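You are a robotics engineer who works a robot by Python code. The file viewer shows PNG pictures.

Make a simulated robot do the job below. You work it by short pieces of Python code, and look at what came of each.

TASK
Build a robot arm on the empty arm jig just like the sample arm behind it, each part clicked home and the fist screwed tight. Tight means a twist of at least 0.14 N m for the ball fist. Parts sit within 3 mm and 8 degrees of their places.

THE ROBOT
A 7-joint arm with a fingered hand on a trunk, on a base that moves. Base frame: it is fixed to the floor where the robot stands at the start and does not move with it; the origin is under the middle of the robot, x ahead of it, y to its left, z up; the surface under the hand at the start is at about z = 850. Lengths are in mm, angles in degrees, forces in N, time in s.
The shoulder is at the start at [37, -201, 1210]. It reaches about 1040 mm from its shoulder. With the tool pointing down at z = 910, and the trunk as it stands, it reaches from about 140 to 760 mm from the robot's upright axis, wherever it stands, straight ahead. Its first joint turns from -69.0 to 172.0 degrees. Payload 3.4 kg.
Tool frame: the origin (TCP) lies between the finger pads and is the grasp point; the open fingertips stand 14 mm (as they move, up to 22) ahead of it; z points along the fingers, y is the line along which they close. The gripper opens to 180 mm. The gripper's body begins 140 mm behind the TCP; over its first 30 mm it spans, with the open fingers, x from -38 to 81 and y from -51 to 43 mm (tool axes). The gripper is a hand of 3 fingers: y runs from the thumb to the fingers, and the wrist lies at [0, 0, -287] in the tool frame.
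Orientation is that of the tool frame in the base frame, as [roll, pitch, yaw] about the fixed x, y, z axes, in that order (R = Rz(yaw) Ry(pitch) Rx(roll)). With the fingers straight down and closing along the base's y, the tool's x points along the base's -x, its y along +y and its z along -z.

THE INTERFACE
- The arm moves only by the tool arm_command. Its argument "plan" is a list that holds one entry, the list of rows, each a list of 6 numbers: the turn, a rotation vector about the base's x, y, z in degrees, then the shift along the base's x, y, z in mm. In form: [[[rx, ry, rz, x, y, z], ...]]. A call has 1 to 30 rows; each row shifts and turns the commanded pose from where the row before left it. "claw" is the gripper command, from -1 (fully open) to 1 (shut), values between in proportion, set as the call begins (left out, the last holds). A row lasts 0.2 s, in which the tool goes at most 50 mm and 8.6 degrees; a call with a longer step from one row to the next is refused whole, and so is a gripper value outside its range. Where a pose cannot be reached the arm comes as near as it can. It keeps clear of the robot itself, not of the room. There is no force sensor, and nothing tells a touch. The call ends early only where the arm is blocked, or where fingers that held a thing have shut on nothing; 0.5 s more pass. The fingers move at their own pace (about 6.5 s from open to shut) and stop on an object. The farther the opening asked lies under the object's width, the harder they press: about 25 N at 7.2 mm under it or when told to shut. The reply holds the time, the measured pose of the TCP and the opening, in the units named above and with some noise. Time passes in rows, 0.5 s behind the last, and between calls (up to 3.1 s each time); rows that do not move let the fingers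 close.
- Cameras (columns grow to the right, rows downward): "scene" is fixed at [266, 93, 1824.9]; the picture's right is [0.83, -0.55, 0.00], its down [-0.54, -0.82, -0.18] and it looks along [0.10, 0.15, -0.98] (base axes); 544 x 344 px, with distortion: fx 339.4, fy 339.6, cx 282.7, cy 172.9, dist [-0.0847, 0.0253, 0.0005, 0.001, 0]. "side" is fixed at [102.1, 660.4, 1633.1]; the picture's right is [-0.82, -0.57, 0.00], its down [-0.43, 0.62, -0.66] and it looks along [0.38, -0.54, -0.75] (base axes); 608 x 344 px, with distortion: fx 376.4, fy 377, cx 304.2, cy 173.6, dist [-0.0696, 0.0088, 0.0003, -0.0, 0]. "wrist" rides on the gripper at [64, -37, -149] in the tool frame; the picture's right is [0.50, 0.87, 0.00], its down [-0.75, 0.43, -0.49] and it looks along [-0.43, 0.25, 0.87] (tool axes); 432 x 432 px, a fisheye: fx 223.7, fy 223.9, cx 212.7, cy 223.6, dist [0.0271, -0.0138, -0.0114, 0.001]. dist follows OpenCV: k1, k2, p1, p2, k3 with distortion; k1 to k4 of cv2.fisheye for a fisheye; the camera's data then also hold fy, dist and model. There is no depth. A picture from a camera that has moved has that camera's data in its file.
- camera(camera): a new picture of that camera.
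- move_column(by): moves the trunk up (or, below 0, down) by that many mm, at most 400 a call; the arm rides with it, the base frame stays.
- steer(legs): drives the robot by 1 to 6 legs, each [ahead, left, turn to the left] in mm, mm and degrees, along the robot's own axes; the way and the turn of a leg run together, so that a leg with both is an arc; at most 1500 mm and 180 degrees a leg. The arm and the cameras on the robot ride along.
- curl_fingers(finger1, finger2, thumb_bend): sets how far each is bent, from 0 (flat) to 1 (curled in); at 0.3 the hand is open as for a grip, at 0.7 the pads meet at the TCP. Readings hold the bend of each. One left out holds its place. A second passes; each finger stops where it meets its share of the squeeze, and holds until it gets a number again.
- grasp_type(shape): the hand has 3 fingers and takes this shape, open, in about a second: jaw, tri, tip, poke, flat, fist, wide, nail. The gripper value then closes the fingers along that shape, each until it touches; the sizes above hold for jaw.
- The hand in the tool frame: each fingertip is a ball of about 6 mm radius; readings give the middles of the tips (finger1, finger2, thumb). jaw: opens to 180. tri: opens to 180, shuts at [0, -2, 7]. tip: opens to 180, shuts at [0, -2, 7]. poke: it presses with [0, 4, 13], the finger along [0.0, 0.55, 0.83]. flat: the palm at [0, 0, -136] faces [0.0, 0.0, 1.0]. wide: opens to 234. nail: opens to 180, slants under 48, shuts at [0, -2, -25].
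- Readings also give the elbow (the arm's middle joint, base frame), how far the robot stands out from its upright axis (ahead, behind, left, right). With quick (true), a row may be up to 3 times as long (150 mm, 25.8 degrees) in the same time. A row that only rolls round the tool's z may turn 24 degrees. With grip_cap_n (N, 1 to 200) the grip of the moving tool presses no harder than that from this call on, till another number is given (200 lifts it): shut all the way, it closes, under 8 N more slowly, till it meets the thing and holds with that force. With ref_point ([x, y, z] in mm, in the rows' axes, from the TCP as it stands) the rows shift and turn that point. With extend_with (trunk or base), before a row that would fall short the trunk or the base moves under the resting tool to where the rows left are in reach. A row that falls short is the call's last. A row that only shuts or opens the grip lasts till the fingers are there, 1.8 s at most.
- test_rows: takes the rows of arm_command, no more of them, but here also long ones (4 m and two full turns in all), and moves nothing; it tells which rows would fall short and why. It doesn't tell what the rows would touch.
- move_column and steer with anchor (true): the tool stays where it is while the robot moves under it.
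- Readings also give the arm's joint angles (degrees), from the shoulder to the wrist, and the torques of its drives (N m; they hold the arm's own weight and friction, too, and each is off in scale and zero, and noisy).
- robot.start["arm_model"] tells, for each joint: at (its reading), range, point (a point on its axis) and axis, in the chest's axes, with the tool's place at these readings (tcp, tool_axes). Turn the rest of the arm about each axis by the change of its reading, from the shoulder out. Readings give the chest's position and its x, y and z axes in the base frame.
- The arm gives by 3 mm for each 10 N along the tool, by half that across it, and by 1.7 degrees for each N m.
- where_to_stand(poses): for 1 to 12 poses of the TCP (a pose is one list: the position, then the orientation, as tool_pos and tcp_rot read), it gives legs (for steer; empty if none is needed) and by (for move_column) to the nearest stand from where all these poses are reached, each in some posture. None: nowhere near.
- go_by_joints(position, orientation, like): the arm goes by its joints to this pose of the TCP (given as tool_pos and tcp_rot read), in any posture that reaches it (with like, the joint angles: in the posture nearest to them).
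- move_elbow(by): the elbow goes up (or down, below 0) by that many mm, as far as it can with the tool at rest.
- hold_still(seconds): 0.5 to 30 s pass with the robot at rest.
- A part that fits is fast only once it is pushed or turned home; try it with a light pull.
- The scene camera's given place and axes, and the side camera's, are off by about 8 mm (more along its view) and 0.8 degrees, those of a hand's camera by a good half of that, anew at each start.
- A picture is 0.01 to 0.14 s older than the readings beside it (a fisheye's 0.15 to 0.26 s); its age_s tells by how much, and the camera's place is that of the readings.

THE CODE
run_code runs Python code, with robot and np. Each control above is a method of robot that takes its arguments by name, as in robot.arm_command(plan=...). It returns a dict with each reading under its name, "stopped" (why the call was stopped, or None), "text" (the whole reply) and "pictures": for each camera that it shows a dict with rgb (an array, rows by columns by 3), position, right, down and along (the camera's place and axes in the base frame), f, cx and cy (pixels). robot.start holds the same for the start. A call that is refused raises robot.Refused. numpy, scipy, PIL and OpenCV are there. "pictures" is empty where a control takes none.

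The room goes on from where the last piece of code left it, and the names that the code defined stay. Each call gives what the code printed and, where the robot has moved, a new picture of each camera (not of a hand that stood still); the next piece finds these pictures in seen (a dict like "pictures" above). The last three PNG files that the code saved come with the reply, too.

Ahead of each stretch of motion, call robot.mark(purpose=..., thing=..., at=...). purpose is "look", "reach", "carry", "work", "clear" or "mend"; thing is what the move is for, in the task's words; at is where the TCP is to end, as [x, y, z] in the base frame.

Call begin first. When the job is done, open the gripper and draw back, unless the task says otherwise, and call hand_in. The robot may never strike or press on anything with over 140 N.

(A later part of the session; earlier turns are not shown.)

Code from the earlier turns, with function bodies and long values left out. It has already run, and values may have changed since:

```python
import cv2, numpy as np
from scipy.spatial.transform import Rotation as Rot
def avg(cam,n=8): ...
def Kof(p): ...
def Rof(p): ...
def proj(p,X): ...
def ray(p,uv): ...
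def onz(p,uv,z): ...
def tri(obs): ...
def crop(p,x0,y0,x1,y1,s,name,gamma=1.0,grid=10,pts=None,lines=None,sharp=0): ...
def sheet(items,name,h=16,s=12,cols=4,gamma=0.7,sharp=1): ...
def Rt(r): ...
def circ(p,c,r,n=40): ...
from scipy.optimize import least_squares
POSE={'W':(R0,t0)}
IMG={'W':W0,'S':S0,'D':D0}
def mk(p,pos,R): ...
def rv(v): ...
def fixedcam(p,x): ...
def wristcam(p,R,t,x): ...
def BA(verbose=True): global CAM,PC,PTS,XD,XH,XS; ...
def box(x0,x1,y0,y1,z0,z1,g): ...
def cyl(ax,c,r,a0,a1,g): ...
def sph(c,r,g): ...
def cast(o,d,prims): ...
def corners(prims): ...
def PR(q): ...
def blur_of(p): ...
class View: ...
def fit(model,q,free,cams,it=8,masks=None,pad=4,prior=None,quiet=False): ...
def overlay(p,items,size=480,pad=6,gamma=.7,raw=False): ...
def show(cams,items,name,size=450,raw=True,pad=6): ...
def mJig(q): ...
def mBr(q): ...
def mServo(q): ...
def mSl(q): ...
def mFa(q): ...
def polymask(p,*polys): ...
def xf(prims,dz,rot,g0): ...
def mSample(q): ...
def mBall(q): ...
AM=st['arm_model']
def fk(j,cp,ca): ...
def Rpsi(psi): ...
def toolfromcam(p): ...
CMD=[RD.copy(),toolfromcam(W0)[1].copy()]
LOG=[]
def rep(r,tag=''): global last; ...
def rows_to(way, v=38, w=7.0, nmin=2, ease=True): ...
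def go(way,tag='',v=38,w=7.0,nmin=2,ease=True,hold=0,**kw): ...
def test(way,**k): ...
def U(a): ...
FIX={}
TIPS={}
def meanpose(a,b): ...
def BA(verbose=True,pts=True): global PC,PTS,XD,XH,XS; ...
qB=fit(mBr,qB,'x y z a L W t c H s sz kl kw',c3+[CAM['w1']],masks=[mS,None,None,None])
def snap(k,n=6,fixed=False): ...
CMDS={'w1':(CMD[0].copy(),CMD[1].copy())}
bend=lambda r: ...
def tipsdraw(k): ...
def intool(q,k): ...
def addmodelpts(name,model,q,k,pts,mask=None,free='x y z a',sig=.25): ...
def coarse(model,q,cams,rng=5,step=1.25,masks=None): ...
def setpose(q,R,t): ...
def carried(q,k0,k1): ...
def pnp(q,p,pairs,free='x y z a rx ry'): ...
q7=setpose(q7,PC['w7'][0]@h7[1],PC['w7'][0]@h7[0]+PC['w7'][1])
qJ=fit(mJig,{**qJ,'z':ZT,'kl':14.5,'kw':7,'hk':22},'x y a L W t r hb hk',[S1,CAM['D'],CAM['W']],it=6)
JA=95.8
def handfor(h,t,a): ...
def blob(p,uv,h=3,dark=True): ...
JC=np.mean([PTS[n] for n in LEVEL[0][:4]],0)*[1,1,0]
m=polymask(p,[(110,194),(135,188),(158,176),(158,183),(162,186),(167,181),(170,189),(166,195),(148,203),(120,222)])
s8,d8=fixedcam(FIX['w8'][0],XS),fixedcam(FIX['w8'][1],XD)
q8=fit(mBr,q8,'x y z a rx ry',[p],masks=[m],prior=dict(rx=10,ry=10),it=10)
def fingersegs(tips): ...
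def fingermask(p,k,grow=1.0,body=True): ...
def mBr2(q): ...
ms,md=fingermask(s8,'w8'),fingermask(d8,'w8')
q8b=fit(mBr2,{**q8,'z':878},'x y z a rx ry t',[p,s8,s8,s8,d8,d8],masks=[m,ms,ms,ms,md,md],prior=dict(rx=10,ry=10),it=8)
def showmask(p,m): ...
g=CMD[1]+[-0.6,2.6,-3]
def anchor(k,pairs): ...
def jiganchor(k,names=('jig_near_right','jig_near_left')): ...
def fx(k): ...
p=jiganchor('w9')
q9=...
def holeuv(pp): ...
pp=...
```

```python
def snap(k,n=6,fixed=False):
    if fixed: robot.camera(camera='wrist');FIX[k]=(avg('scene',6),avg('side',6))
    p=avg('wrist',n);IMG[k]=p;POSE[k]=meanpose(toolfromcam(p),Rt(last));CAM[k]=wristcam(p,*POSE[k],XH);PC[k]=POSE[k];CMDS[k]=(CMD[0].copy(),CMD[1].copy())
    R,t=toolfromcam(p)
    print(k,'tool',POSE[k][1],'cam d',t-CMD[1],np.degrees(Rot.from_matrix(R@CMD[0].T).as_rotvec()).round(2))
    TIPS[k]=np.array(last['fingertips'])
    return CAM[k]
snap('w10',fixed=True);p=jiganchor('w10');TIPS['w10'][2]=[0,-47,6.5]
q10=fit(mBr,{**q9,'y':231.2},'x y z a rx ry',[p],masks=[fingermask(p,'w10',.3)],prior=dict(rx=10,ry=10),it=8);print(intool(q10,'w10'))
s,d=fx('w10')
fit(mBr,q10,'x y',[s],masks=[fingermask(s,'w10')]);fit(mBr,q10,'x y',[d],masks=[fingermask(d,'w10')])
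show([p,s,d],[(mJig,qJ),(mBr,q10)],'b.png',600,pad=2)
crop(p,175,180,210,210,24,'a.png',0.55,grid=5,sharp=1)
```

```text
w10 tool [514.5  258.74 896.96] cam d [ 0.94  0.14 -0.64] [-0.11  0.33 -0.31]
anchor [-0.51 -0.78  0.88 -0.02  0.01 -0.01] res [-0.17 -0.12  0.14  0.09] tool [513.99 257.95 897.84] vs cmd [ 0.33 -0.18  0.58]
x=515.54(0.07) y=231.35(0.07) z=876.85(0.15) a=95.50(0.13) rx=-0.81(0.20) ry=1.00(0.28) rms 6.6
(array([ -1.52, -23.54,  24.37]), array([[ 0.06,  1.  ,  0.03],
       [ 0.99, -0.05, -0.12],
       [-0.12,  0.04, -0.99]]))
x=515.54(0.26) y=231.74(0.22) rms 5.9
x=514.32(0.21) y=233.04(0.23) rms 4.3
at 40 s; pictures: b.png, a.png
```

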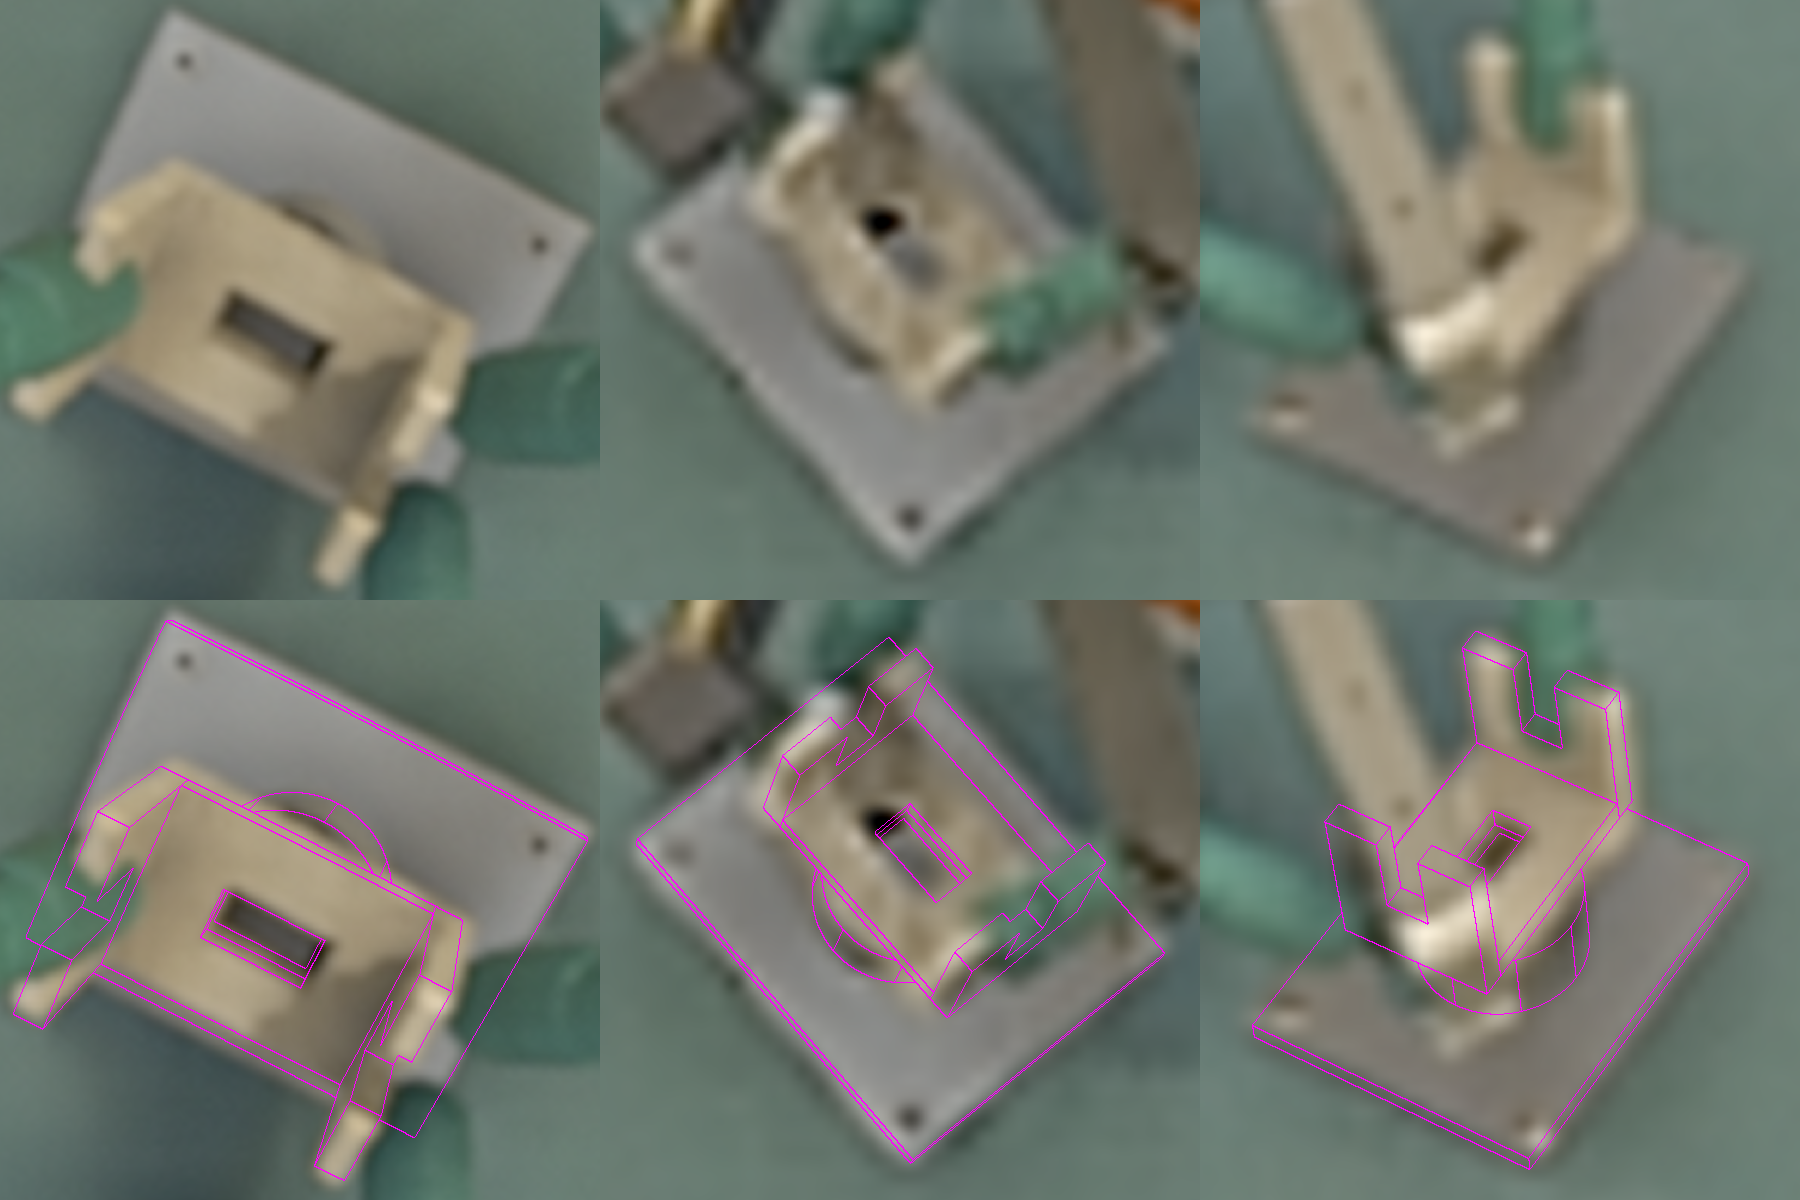

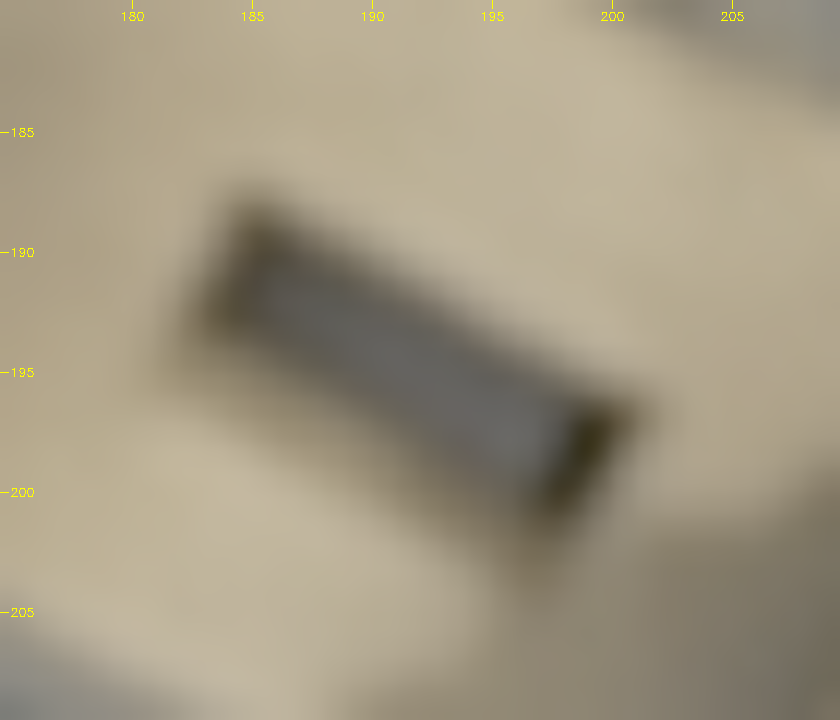

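```python
g=CMD[1]+[-0.3,0.4,-9.5]
robot.mark(purpose='carry',thing='lower bracket of the robot arm',at=g.tolist())
r=go([(CMD[0],g)],'set',v=1.6,ease=False,hold=2)
snap('w11',fixed=True);p=jiganchor('w11')
q11=fit(mBr,{**q10,'z':870},'x y z a rx ry',[p],masks=[fingermask(p,'w11',.3)],prior=dict(rx=10,ry=10),it=10);print(intool(q11,'w11'))
s,d=fx('w11')
show([p,s,d],[(mJig,qJ),(mBr,q11)],'b.png',600,pad=2)
crop(p,130,140,250,250,10,'a.png',0.7,grid=10,sharp=1)
```

```text
set t 41.4 stop None pos [514.4 256.  890.8] d [ 1.  -2.5  3. ] drot [-0.77  0.22 -0.66]
   gap 41.4 bend [0.68, 0.68, 0.52] tips [[8.4, 4.9, 8.3], [-10.6, 5.0, 7.2], [0.3, -50.0, 8.3]] 
   j [101.7, 19.3, -106.5, 86.8, -83.0, 85.8, 153.2] tq [17.6, -1.13, 8.9, 1.39, 0.98, -2.37, 0.21]
w11 tool [513.94 256.29 891.14] cam d [ 0.11 -1.94  3.72] [-0.95  0.11 -0.53]
anchor [-0.27 -0.69  0.3  -0.01  0.   -0.  ] res [-0.06 -0.06  0.03  0.03] tool [513.67 255.6  891.44] vs cmd [ 0.31 -2.93  3.69]
x=516.51(0.08) y=231.77(0.06) z=869.38(0.20) a=97.06(0.23) rx=0.39(0.32) ry=1.05(0.30) rms 6.4
(array([ -3.05, -20.36,  25.28]), array([[ 0.09,  1.  ,  0.03],
       [ 0.98, -0.08, -0.16],
       [-0.15,  0.04, -0.99]]))
at 41 s; pictures: scene, wrist, side, b.png, a.png
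```

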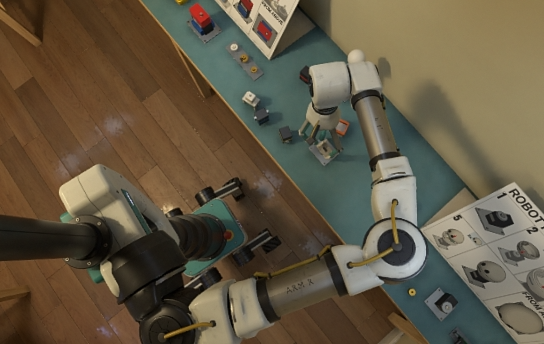

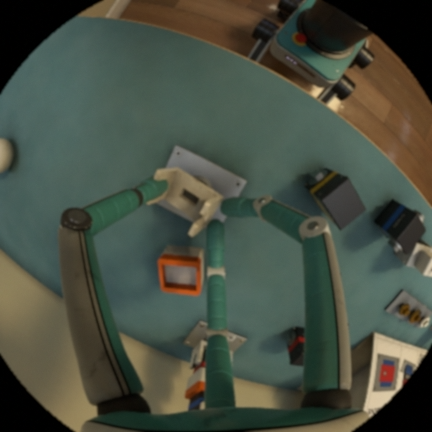

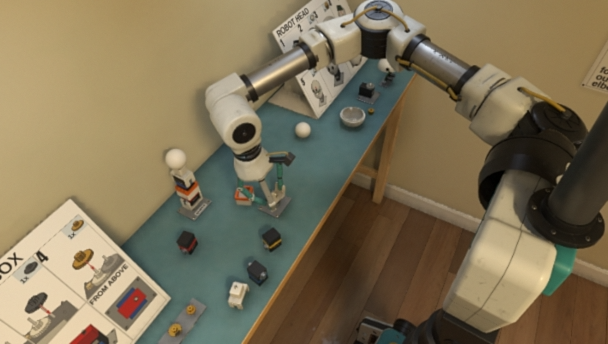

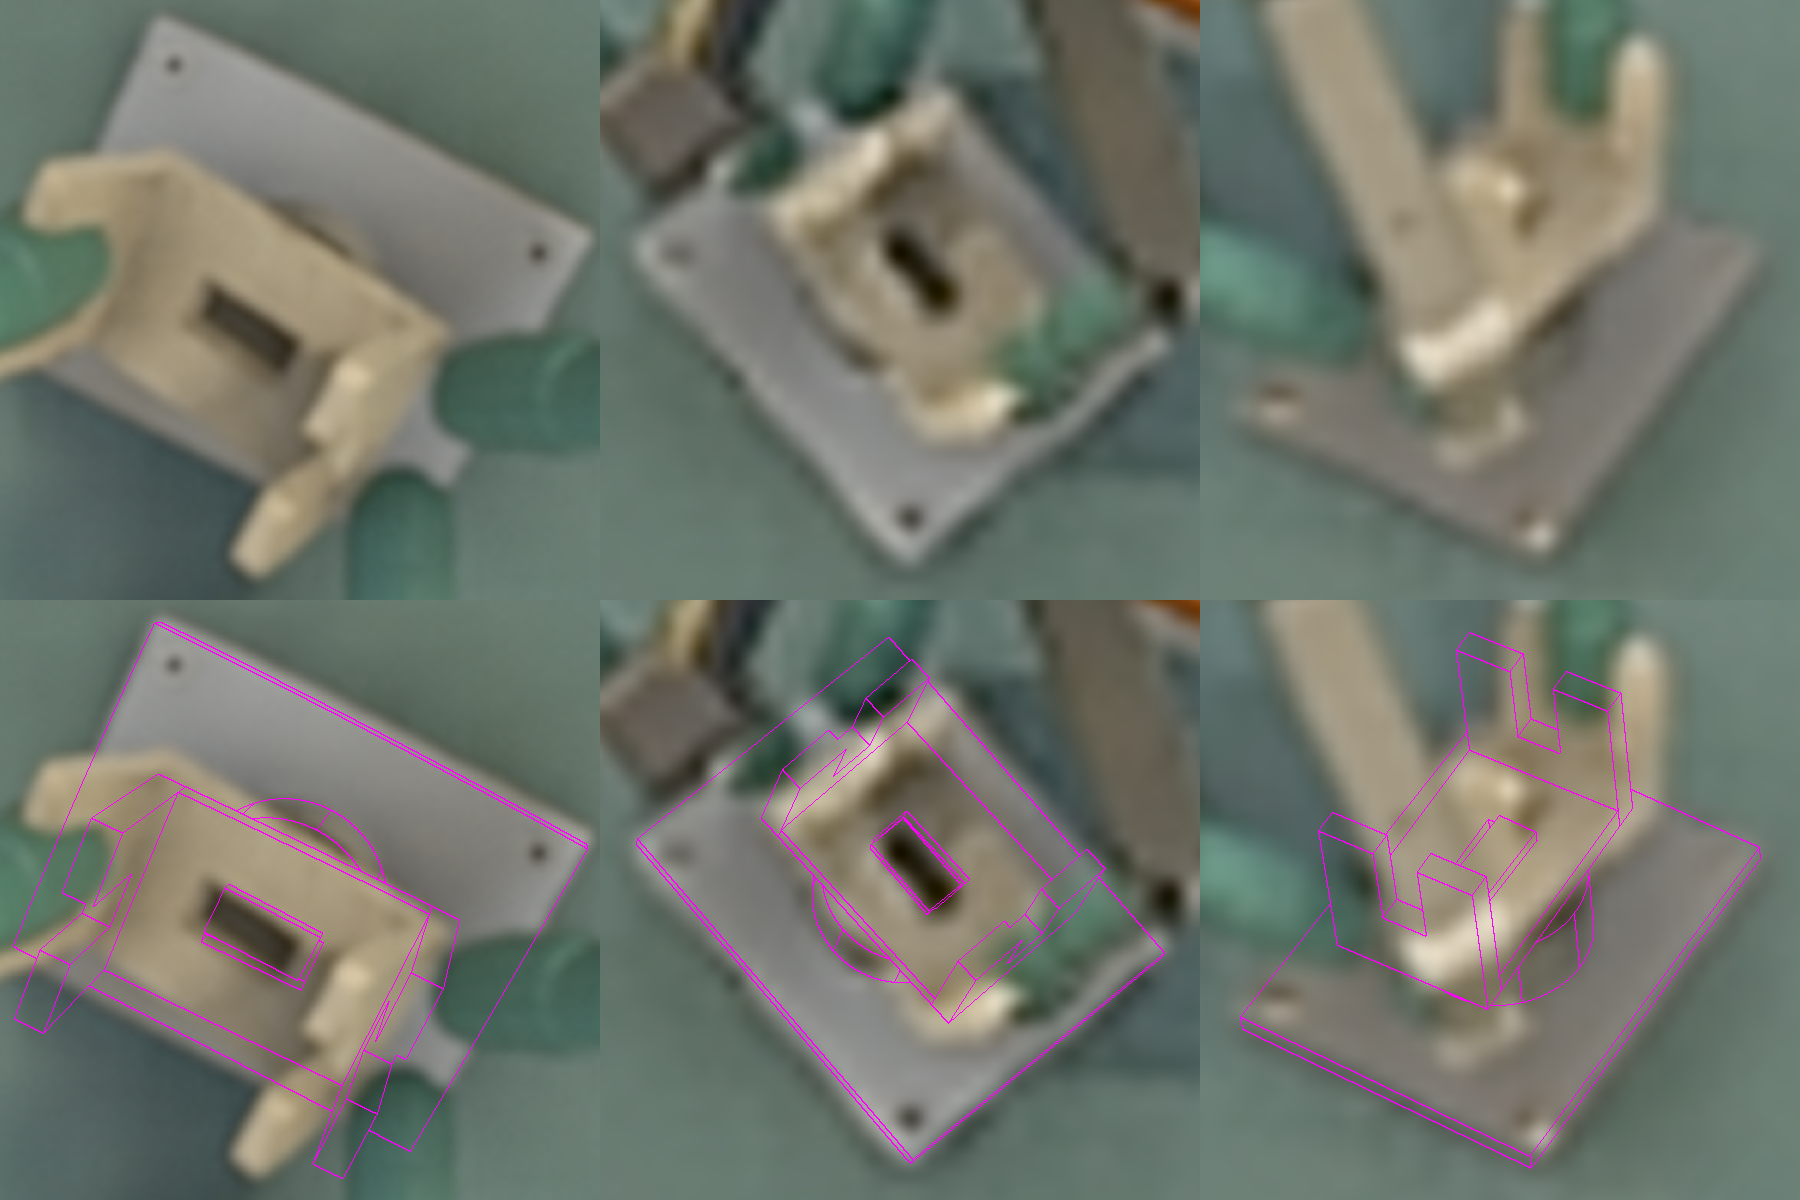

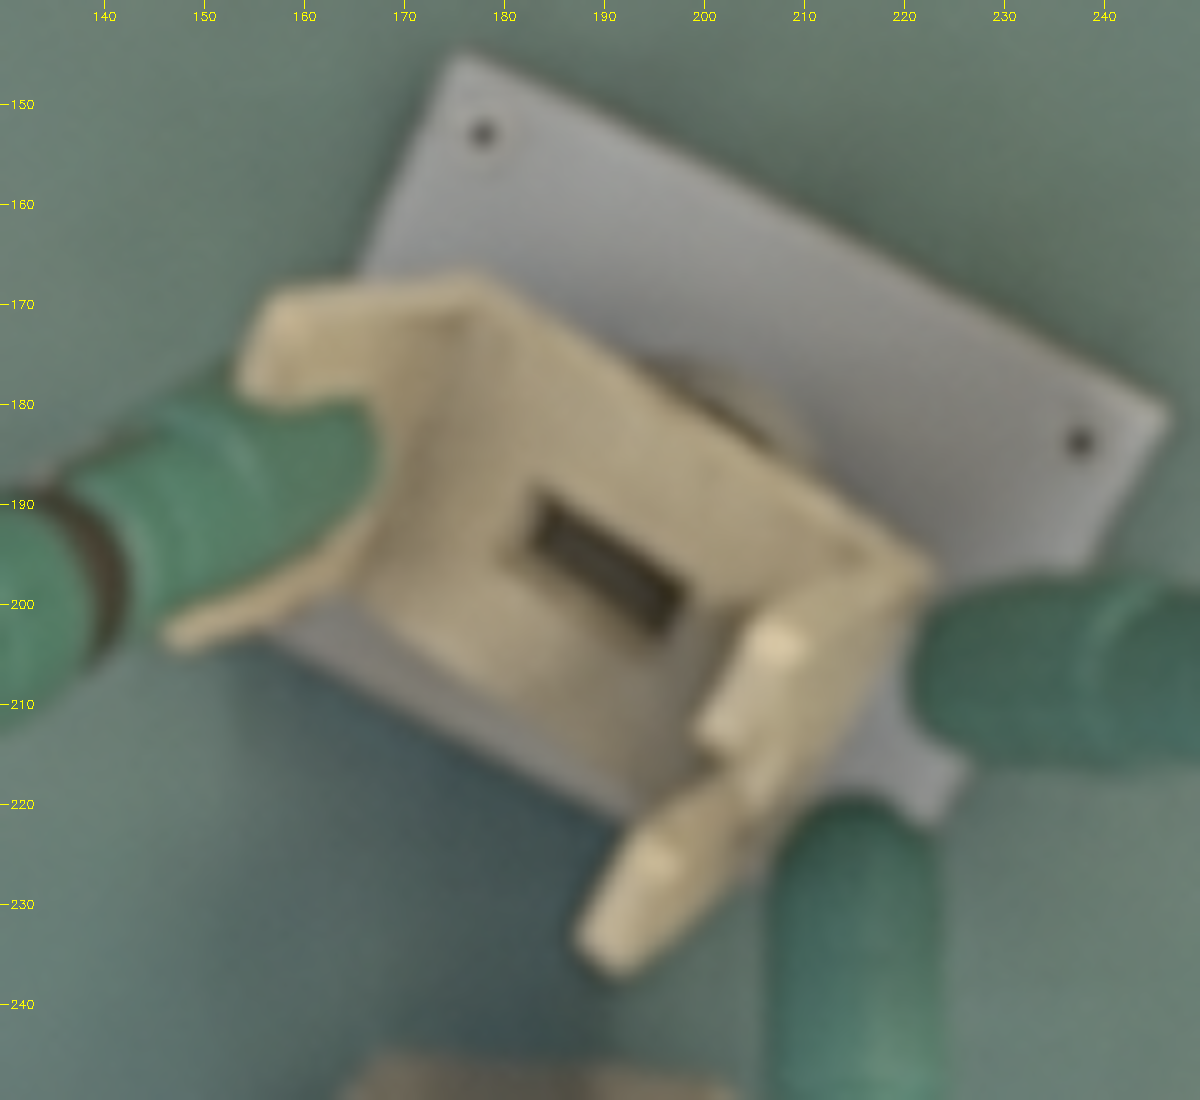

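```python
q11=pnp({**q10,'z':876,'rx':20},p,[((0,0,4),(189.5,197)),((21,9,29.3),(204.5,207.5)),((21,-9,29.3),(192.5,230)),((-21,9,29.3),(156.5,174.5)),((-21,-14,29.3),(147,203.5)),((-19,-14,4),(163,199.5)),((-23,14,0),(178,167)),((23,14,0),(223.5,196.5))])
q11=fit(mBr,q11,'x y z a rx ry',[p,s,s,d,d],masks=[fingermask(c,'w11',.3) for c in(p,s,s,d,d)],prior=dict(rx=10,ry=10),it=8);print(intool(q11,'w11'))
show([p,s,d],[(mJig,qJ),(mBr,q11)],'b.png',600,pad=2)
R,t=PR(q11)
for P_ in[(7.7,0,0),(-7.7,0,0),(-15,0,0),(23,0,0),(21,0,29.3),(-21,0,29.3)]: print(P_,rv([0,0,-JA])@(R@np.array(P_)+t-JC))
for T in TIPS['w11']:
    X=PC['w11'][0]@T+PC['w11'][1];print('tip in jig',rv([0,0,-JA])@(X-JC),'in bracket',R.T@(X-t))
def wrench(r,r0):
    R,t,pts=fk(r['joint angles'],np.array(r['chest position']),r['chest axes']);A=np.array(r['chest axes']).T;Q=np.eye(3);J=[]
    for a,ax,jj,pt in zip(AM['at'],AM['axis'],r['joint angles'],pts):
        w=A@Q@np.array(ax);J.append(np.r_[np.cross(w,(t-pt)/1000),w]);Q=Q@rv(np.array(ax)*(jj-a))
    J=np.array(J);dt=np.array(r['joint torques'])-(np.array(r0['joint torques']) if isinstance(r0,dict) else r0);W=1/np.array([.3,.3,.25,.25,.06,.06,.04])
    x=np.linalg.lstsq(np.vstack([J*W[:,None],np.diag([0,0,0,1/.3,1/.3,1/.5])]),np.r_[dt*W,np.zeros(6)],rcond=None)[0]
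    print('force by the hand',x[:3].round(1),'moment',x[3:].round(2));return x
wrench(last,LOG[-2][1]);
```

```text
pnp [513.33 230.66 878.87  94.29  15.66   0.91] 1.9
x=514.02(0.05) y=230.35(0.06) z=878.21(0.12) a=94.46(0.14) rx=14.59(0.15) ry=0.69(0.17) rms 6.1
(array([ -0.1 , -22.98,  16.87]), array([[ 0.05,  1.  ,  0.04],
       [ 0.92, -0.03, -0.39],
       [-0.39,  0.06, -0.92]]))
(7.7, 0, 0) [  6.71   1.   880.15]
(-7.7, 0, 0) [ -8.19   1.33 876.27]
(-15, 0, 0) [-15.25   1.49 874.43]
(23, 0, 0) [ 21.51   0.67 884.  ]
(21, 0, 29.3) [ 12.2    1.11 911.85]
(-21, 0, 29.3) [-28.43   2.02 901.27]
tip in jig [ 28.6    7.51 882.9 ] in bracket [29.43  7.02 -2.76]
tip in jig [ 27.59 -11.49 883.09] in bracket [ 28.91 -12.01  -2.58]
tip in jig [-26.13   2.69 890.73] in bracket [-21.44   0.81  18.53]
force by the hand [ 1.8  8.7 -9.4] moment [-0.18  0.27  0.02]
at 41 s; pictures: b.png
```

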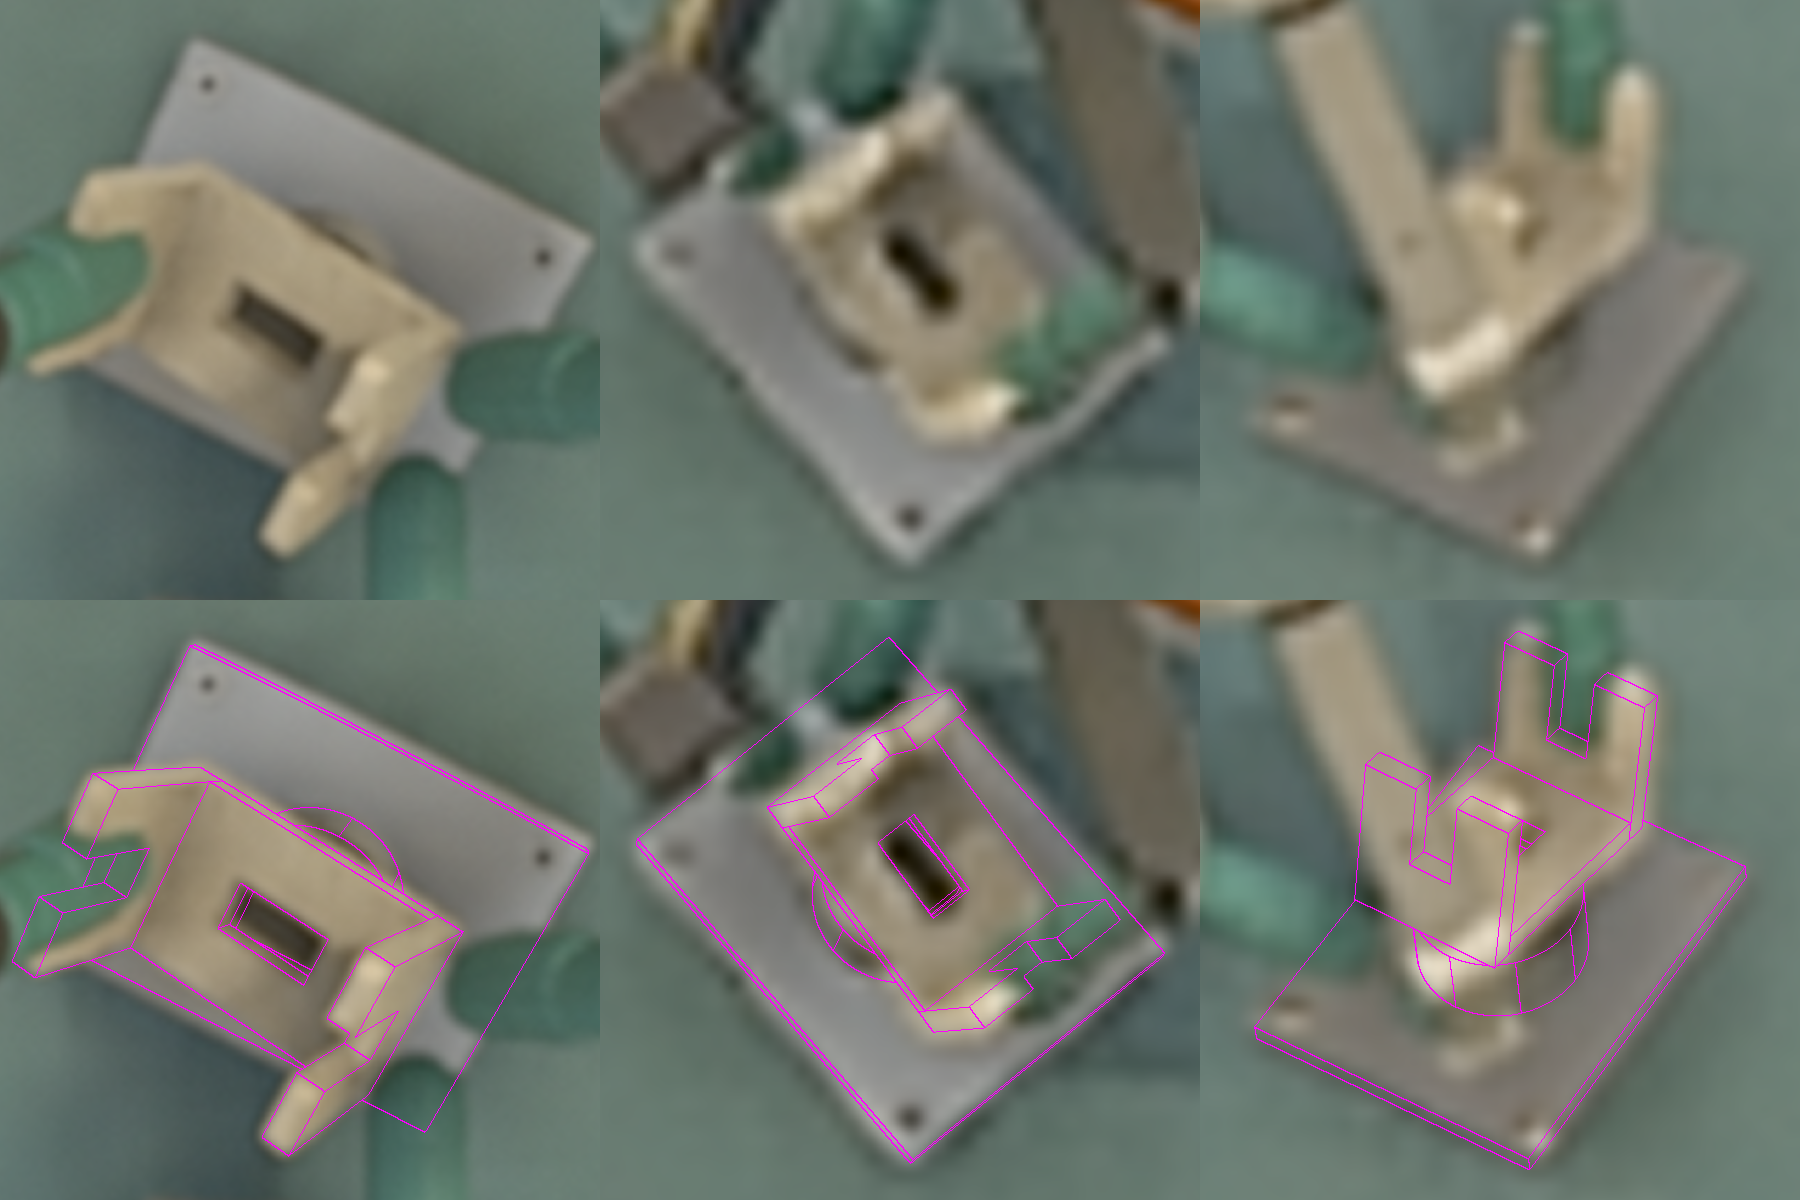

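```python
g=CMD[1]+[0.1,2.2,5.0]
robot.mark(purpose='mend',thing='lower bracket of the robot arm',at=g.tolist())
TQ0=LOG[-2][1]
r=robot.curl_fingers(thumb_bend=0.505);rep(r,'thumb');wrench(r,TQ0)
r=go([(CMD[0],g)],'rock',v=1.5,ease=False,hold=2);wrench(r,TQ0)
snap('w12',fixed=True);p=jiganchor('w12')
s,d=fx('w12')
show([p,s,d],[(mJig,qJ),(mBr,q11)],'b.png',600,pad=2)
crop(p,130,140,250,250,10,'a.png',0.7,grid=10,sharp=1)
```

```text
thumb t 42.3 stop None pos [513.5 259.1 888.2] d [0.1 0.6 0.4] drot [-0.36  0.14 -0.48]
   gap 48.0 bend [0.68, 0.68, 0.47] tips [[8.4, 4.9, 8.3], [-10.6, 5.0, 7.2], [0.0, -56.9, 8.2]] 
   j [101.5, 19.4, -106.4, 86.9, -83.0, 85.3, 153.1] tq [19.89, 2.41, 8.68, 1.2, 0.49, -0.11, 0.21]
force by the hand [ 0.3  0.7 -3.3] moment [0.   0.04 0.05]
rock t 44.2 stop None pos [513.5 260.3 892.9] d [ 0.  -0.4  0.1] drot [-0.07  0.35 -0.3 ]
   gap 47.4 bend [0.68, 0.68, 0.47] tips [[8.4, 4.9, 8.3], [-10.6, 5.0, 7.2], [0.9, -55.9, 8.1]] 
   j [101.7, 19.5, -106.1, 87.0, -82.7, 85.5, 153.0] tq [21.48, 3.08, 8.76, 0.97, 0.54, 0.28, 0.22]
force by the hand [ 0.3 -0.7 -0.6] moment [0.09 0.08 0.03]
w12 tool [513.51 261.12 892.99] cam d [0.06 1.21 0.33] [-0.15  0.24 -0.23]
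anchor [-0.03  0.04  0.02  0.    0.   -0.01] res [ 0.02 -0.04 -0.01  0.04] tool [513.48 261.16 893.01] vs cmd [0.02 0.43 0.25]
at 44 s; pictures: scene, wrist, side, b.png, a.png
```

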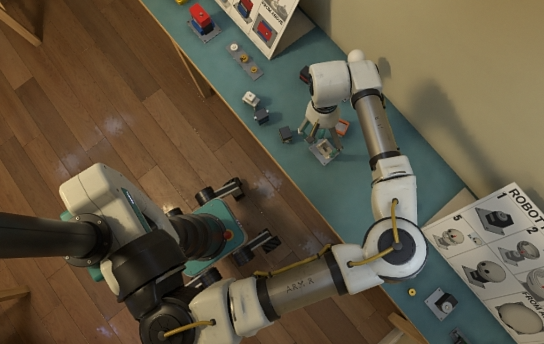

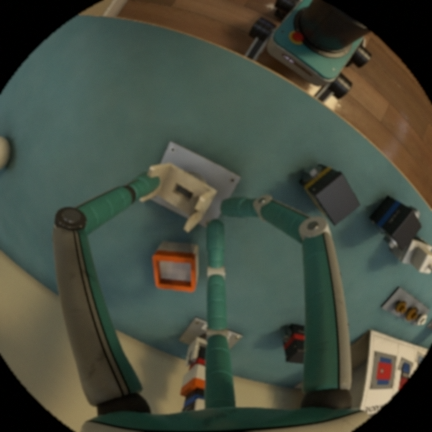

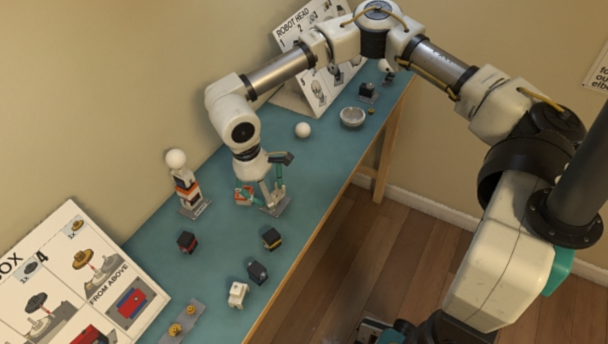

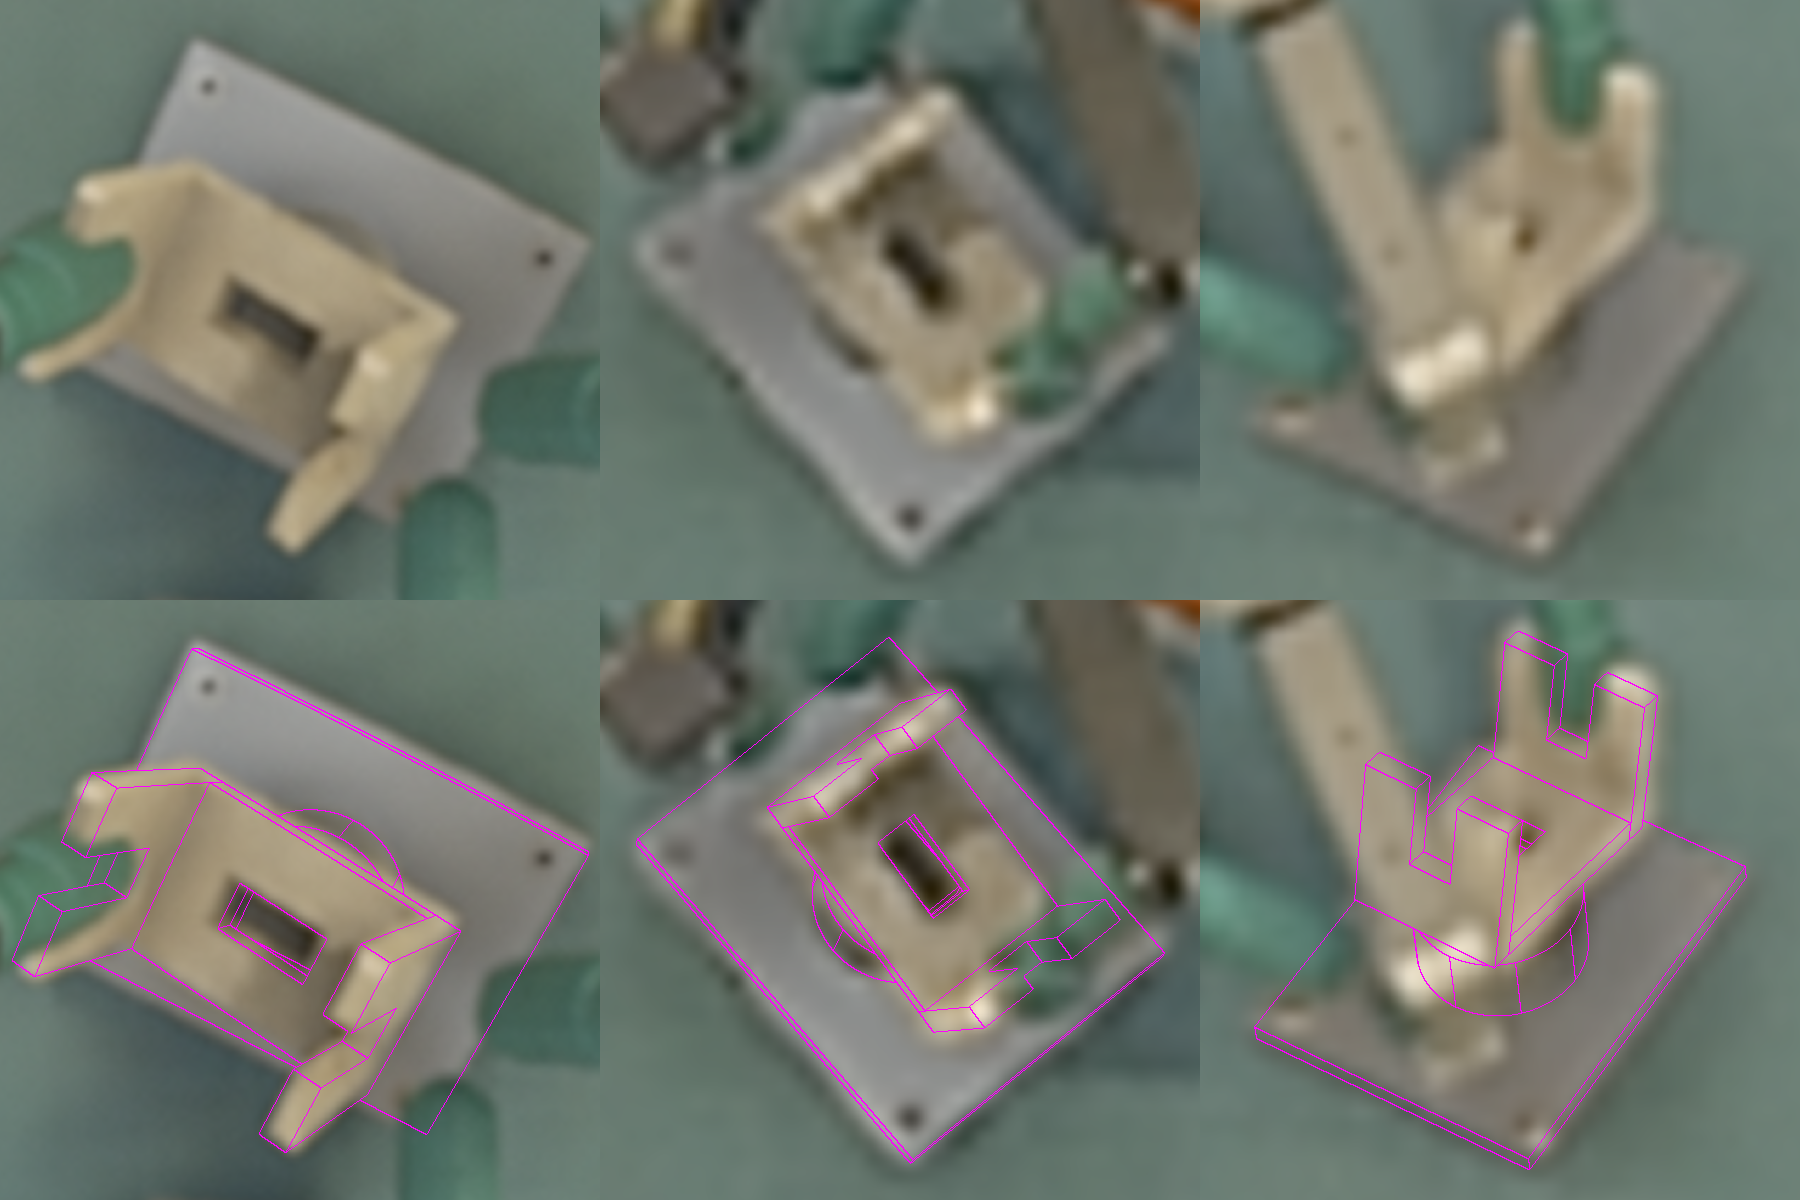

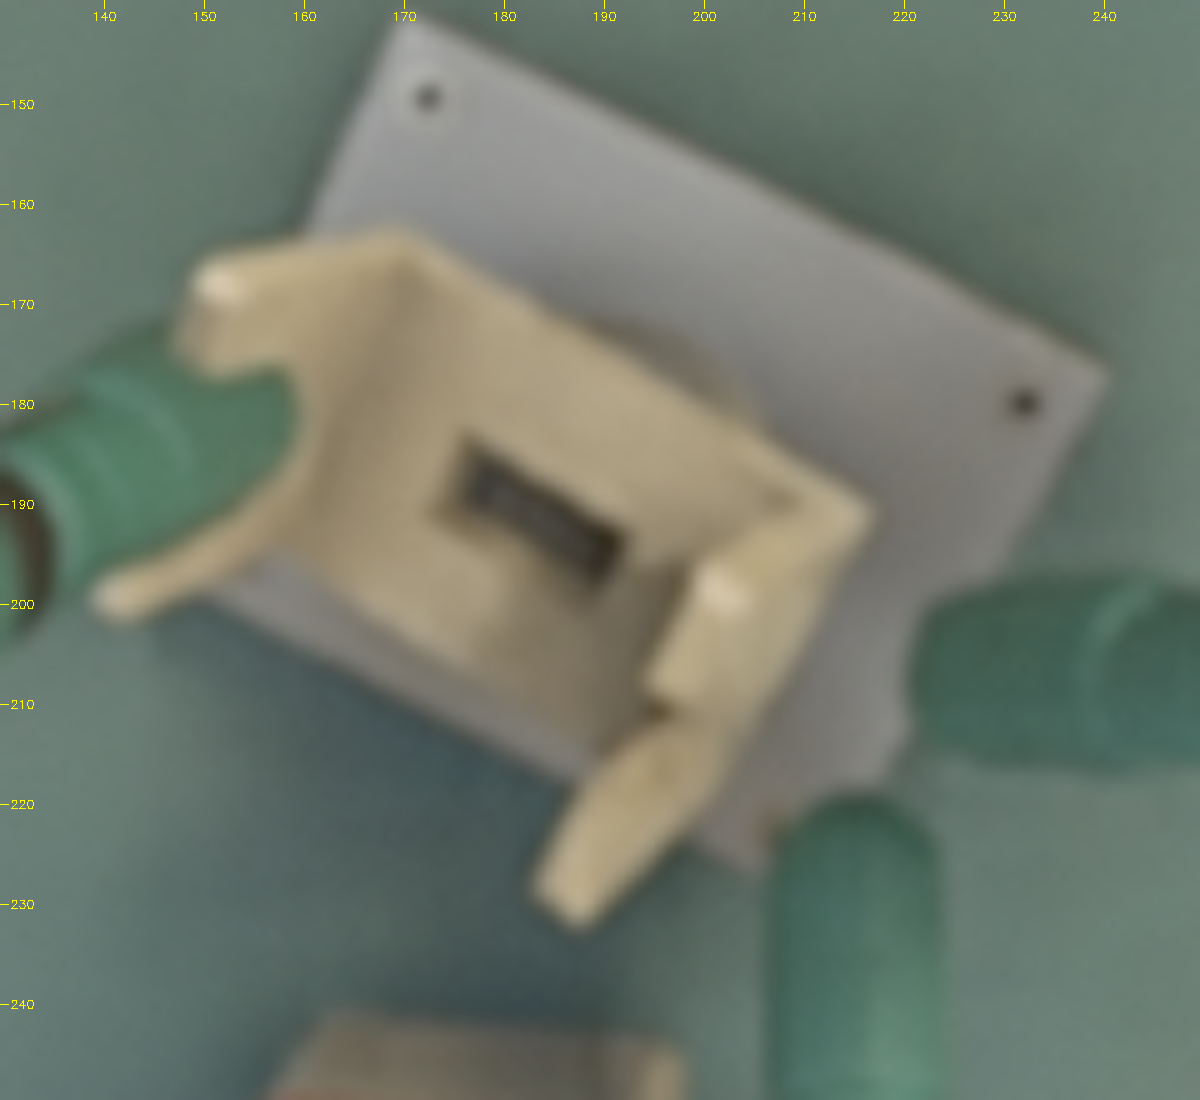

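```python
ZT=850.0
qB.update(t=6,H=31.3,sz=15);qJ.update(z=ZT,t=4,hb=20,hk=26,x=JC[0],y=JC[1],a=JA,L=72,W=58)
q12={**q11,'t':6,'H':31.3,'sz':15,'z':876.5,'rx':13}
def jm(cs,k): return [fingermask(c,k,.3) for c in cs]
for cs in([p],[p,s,s,d,d]):
    q12=fit(mBr,q12,'x y z a rx ry',cs,masks=jm(cs,'w12'),prior=dict(rx=10,ry=10),it=8)
def partmask(c,items,grow=2):
    m=np.zeros(c['rgb'].shape[:2],np.uint8)
    for mdl,q in items:
        R,t=PR(q)
        for pr in mdl(q):
            uv=circ(c,R@pr[1]+t,pr[2]) if pr[0]=='s' else proj(c,corners([pr])@R.T+t)
            cv2.fillConvexPoly(m,cv2.convexHull(np.round(uv).astype(np.int32)),1)
    return cv2.dilate(m,np.ones((2*grow+1,)*2,np.uint8))>0
S1=fixedcam(FIX['w1'][0],XS)
qJ2=fit(mJig,qJ,'x y a L W t r hb hk kl kw',[S1,CAM['D'],CAM['W'],CAM['w7'],CAM['w8']],masks=[None,None,None,partmask(CAM['w7'],[(mBr,q7)])|fingermask(CAM['w7'],'w7'),partmask(CAM['w8'],[(mBr,q8)])|fingermask(CAM['w8'],'w8')],it=6)
show([p,s,d],[(mJig,qJ2),(mBr,q12)],'b.png',600,pad=2)
def injig(X): return rv([0,0,-JA])@(X-JC)
R,t=PR(q12)
for P_ in[(7.7,0,0),(-7.7,0,0),(-15,0,0)]: print(P_,injig(R@np.array(P_)+t))
X=PC['w12'][0]@TIPS['w12'][2]+PC['w12'][1];print('thumb',injig(X),R.T@(X-t))
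```

```text
x=514.31(0.06) y=229.39(0.06) z=875.21(0.14) a=95.09(0.14) rx=10.43(0.17) ry=1.24(0.19) rms 6.2
x=514.27(0.06) y=229.38(0.06) z=875.37(0.12) a=94.95(0.14) rx=10.49(0.15) ry=0.93(0.18) rms 6.0
x=515.11(0.05) y=231.35(0.04) a=95.81(0.08) L=71.31(0.09) W=57.28(0.07) t=4.43(0.13) r=15.89(0.07) hb=22.38(0.32) hk=25.76(0.65) kl=16.24(0.42) kw=8.55(0.45) rms 5.0
(7.7, 0, 0) [  5.84   0.91 876.77]
(-7.7, 0, 0) [ -9.3    1.14 873.96]
(-15, 0, 0) [-16.47   1.24 872.63]
thumb [-26.36   2.94 892.65] [-21.08   1.56  21.5 ]
at 44 s; pictures: b.png
```

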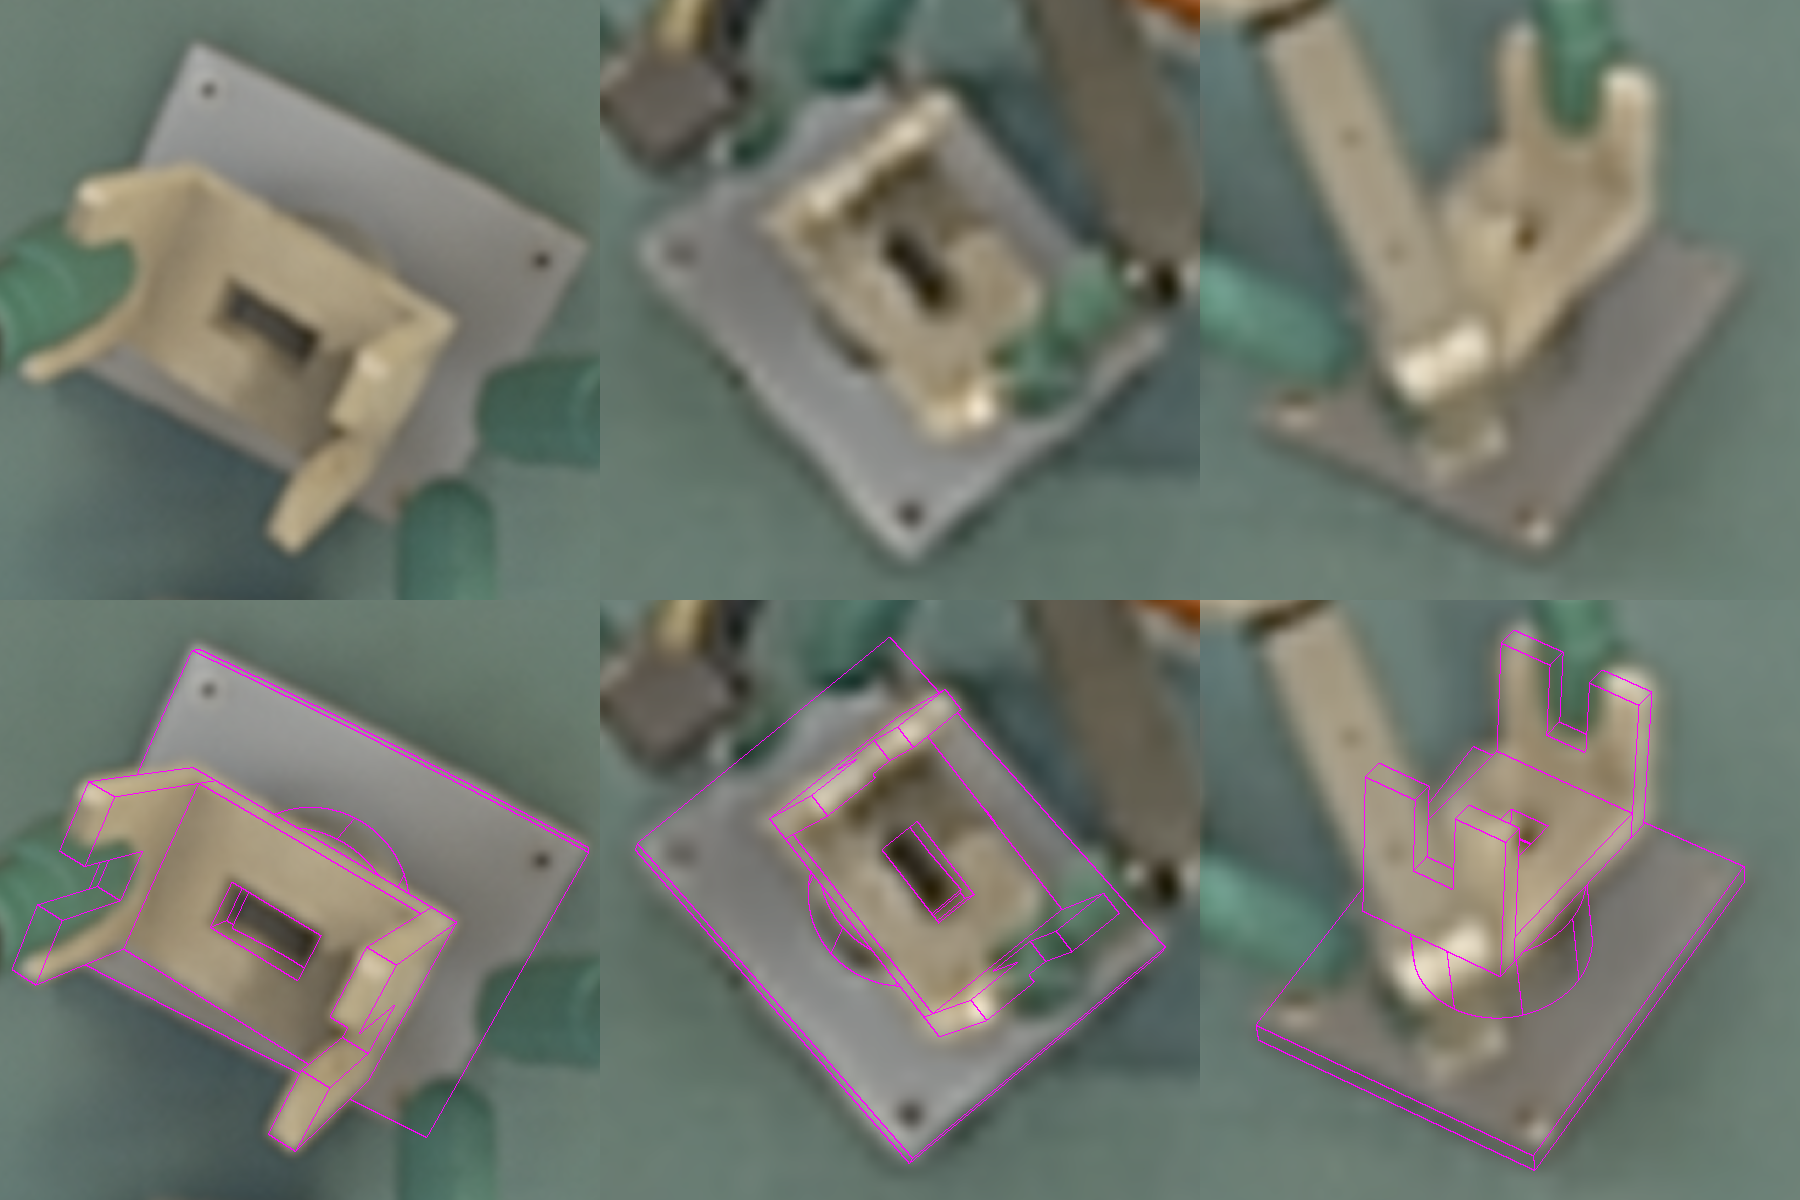

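```python
qJ.update(L=71.5,W=57.5,r=16,hb=22.3,hk=27)
g=CMD[1]+5.6*U(JA)+0.8*U(JA-90)+[0,0,0.2]
robot.mark(purpose='work',thing='lower bracket of the robot arm',at=g.tolist())
r=go([(CMD[0],g)],'rock',v=1.2,ease=False,hold=2);wrench(r,TQ0)
snap('w13',fixed=True);p=jiganchor('w13')
s,d=fx('w13');cs=[p,s,s,d,d]
def best(model,qs,free,cs,masks,**k):
    Vs=[View(c,model,qs[0],8,m,ss=2,bg=25) for c,m in zip(cs[:1],masks)]
    e=[sum((v.res(model,q)**2).sum() for v in Vs) for q in qs];return fit(model,qs[int(np.argmin(e))],free,cs,masks=masks,**k)
q13=best(mBr,[{**q12,'x':515,'y':y,'rx':rx,'z':872.3+16*np.sin(np.radians(rx))+dz} for y in(230,231.5,233,235) for rx in(0,3,6,9,12) for dz in(0,3)],'x y z a rx ry',cs,jm(cs,'w13'),prior=dict(rx=10,ry=10))
show([p,s,d],[(mJig,qJ),(mBr,q13)],'b.png',600,pad=2)
crop(p,130,140,250,250,10,'a.png',0.7,grid=10,sharp=1)
```

```text
rock t 45.6 stop None pos [514.2 266.1 891.8] d [ 0.5 -0.3 -1.2] drot [-0.36  0.14 -0.38]
   gap 50.0 bend [0.68, 0.68, 0.46] tips [[8.4, 4.9, 8.3], [-10.6, 5.0, 7.2], [-0.4, -59.7, 8.7]] 
   j [101.6, 18.7, -106.1, 86.3, -82.6, 85.7, 153.2] tq [20.57, 1.06, 9.07, 0.52, 0.69, -0.36, 0.27]
force by the hand [ 1.6  3.5 -2.5] moment [-0.47  0.38 -0.04]
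w13 tool [514.73 266.03 892.46] cam d [ 1.57 -0.43  0.17] [-0.45  0.31 -0.31]
anchor [-0.65 -1.04  0.09 -0.01  0.01 -0.04] res [ 0.02 -0.17 -0.06  0.11] tool [514.08 264.99 892.56] vs cmd [ 0.39 -1.4  -0.4 ]
x=514.58(0.06) y=229.61(0.06) z=874.76(0.12) a=96.12(0.13) rx=7.92(0.14) ry=0.83(0.17) rms 6.1
at 46 s; pictures: scene, wrist, side, b.png, a.png
```

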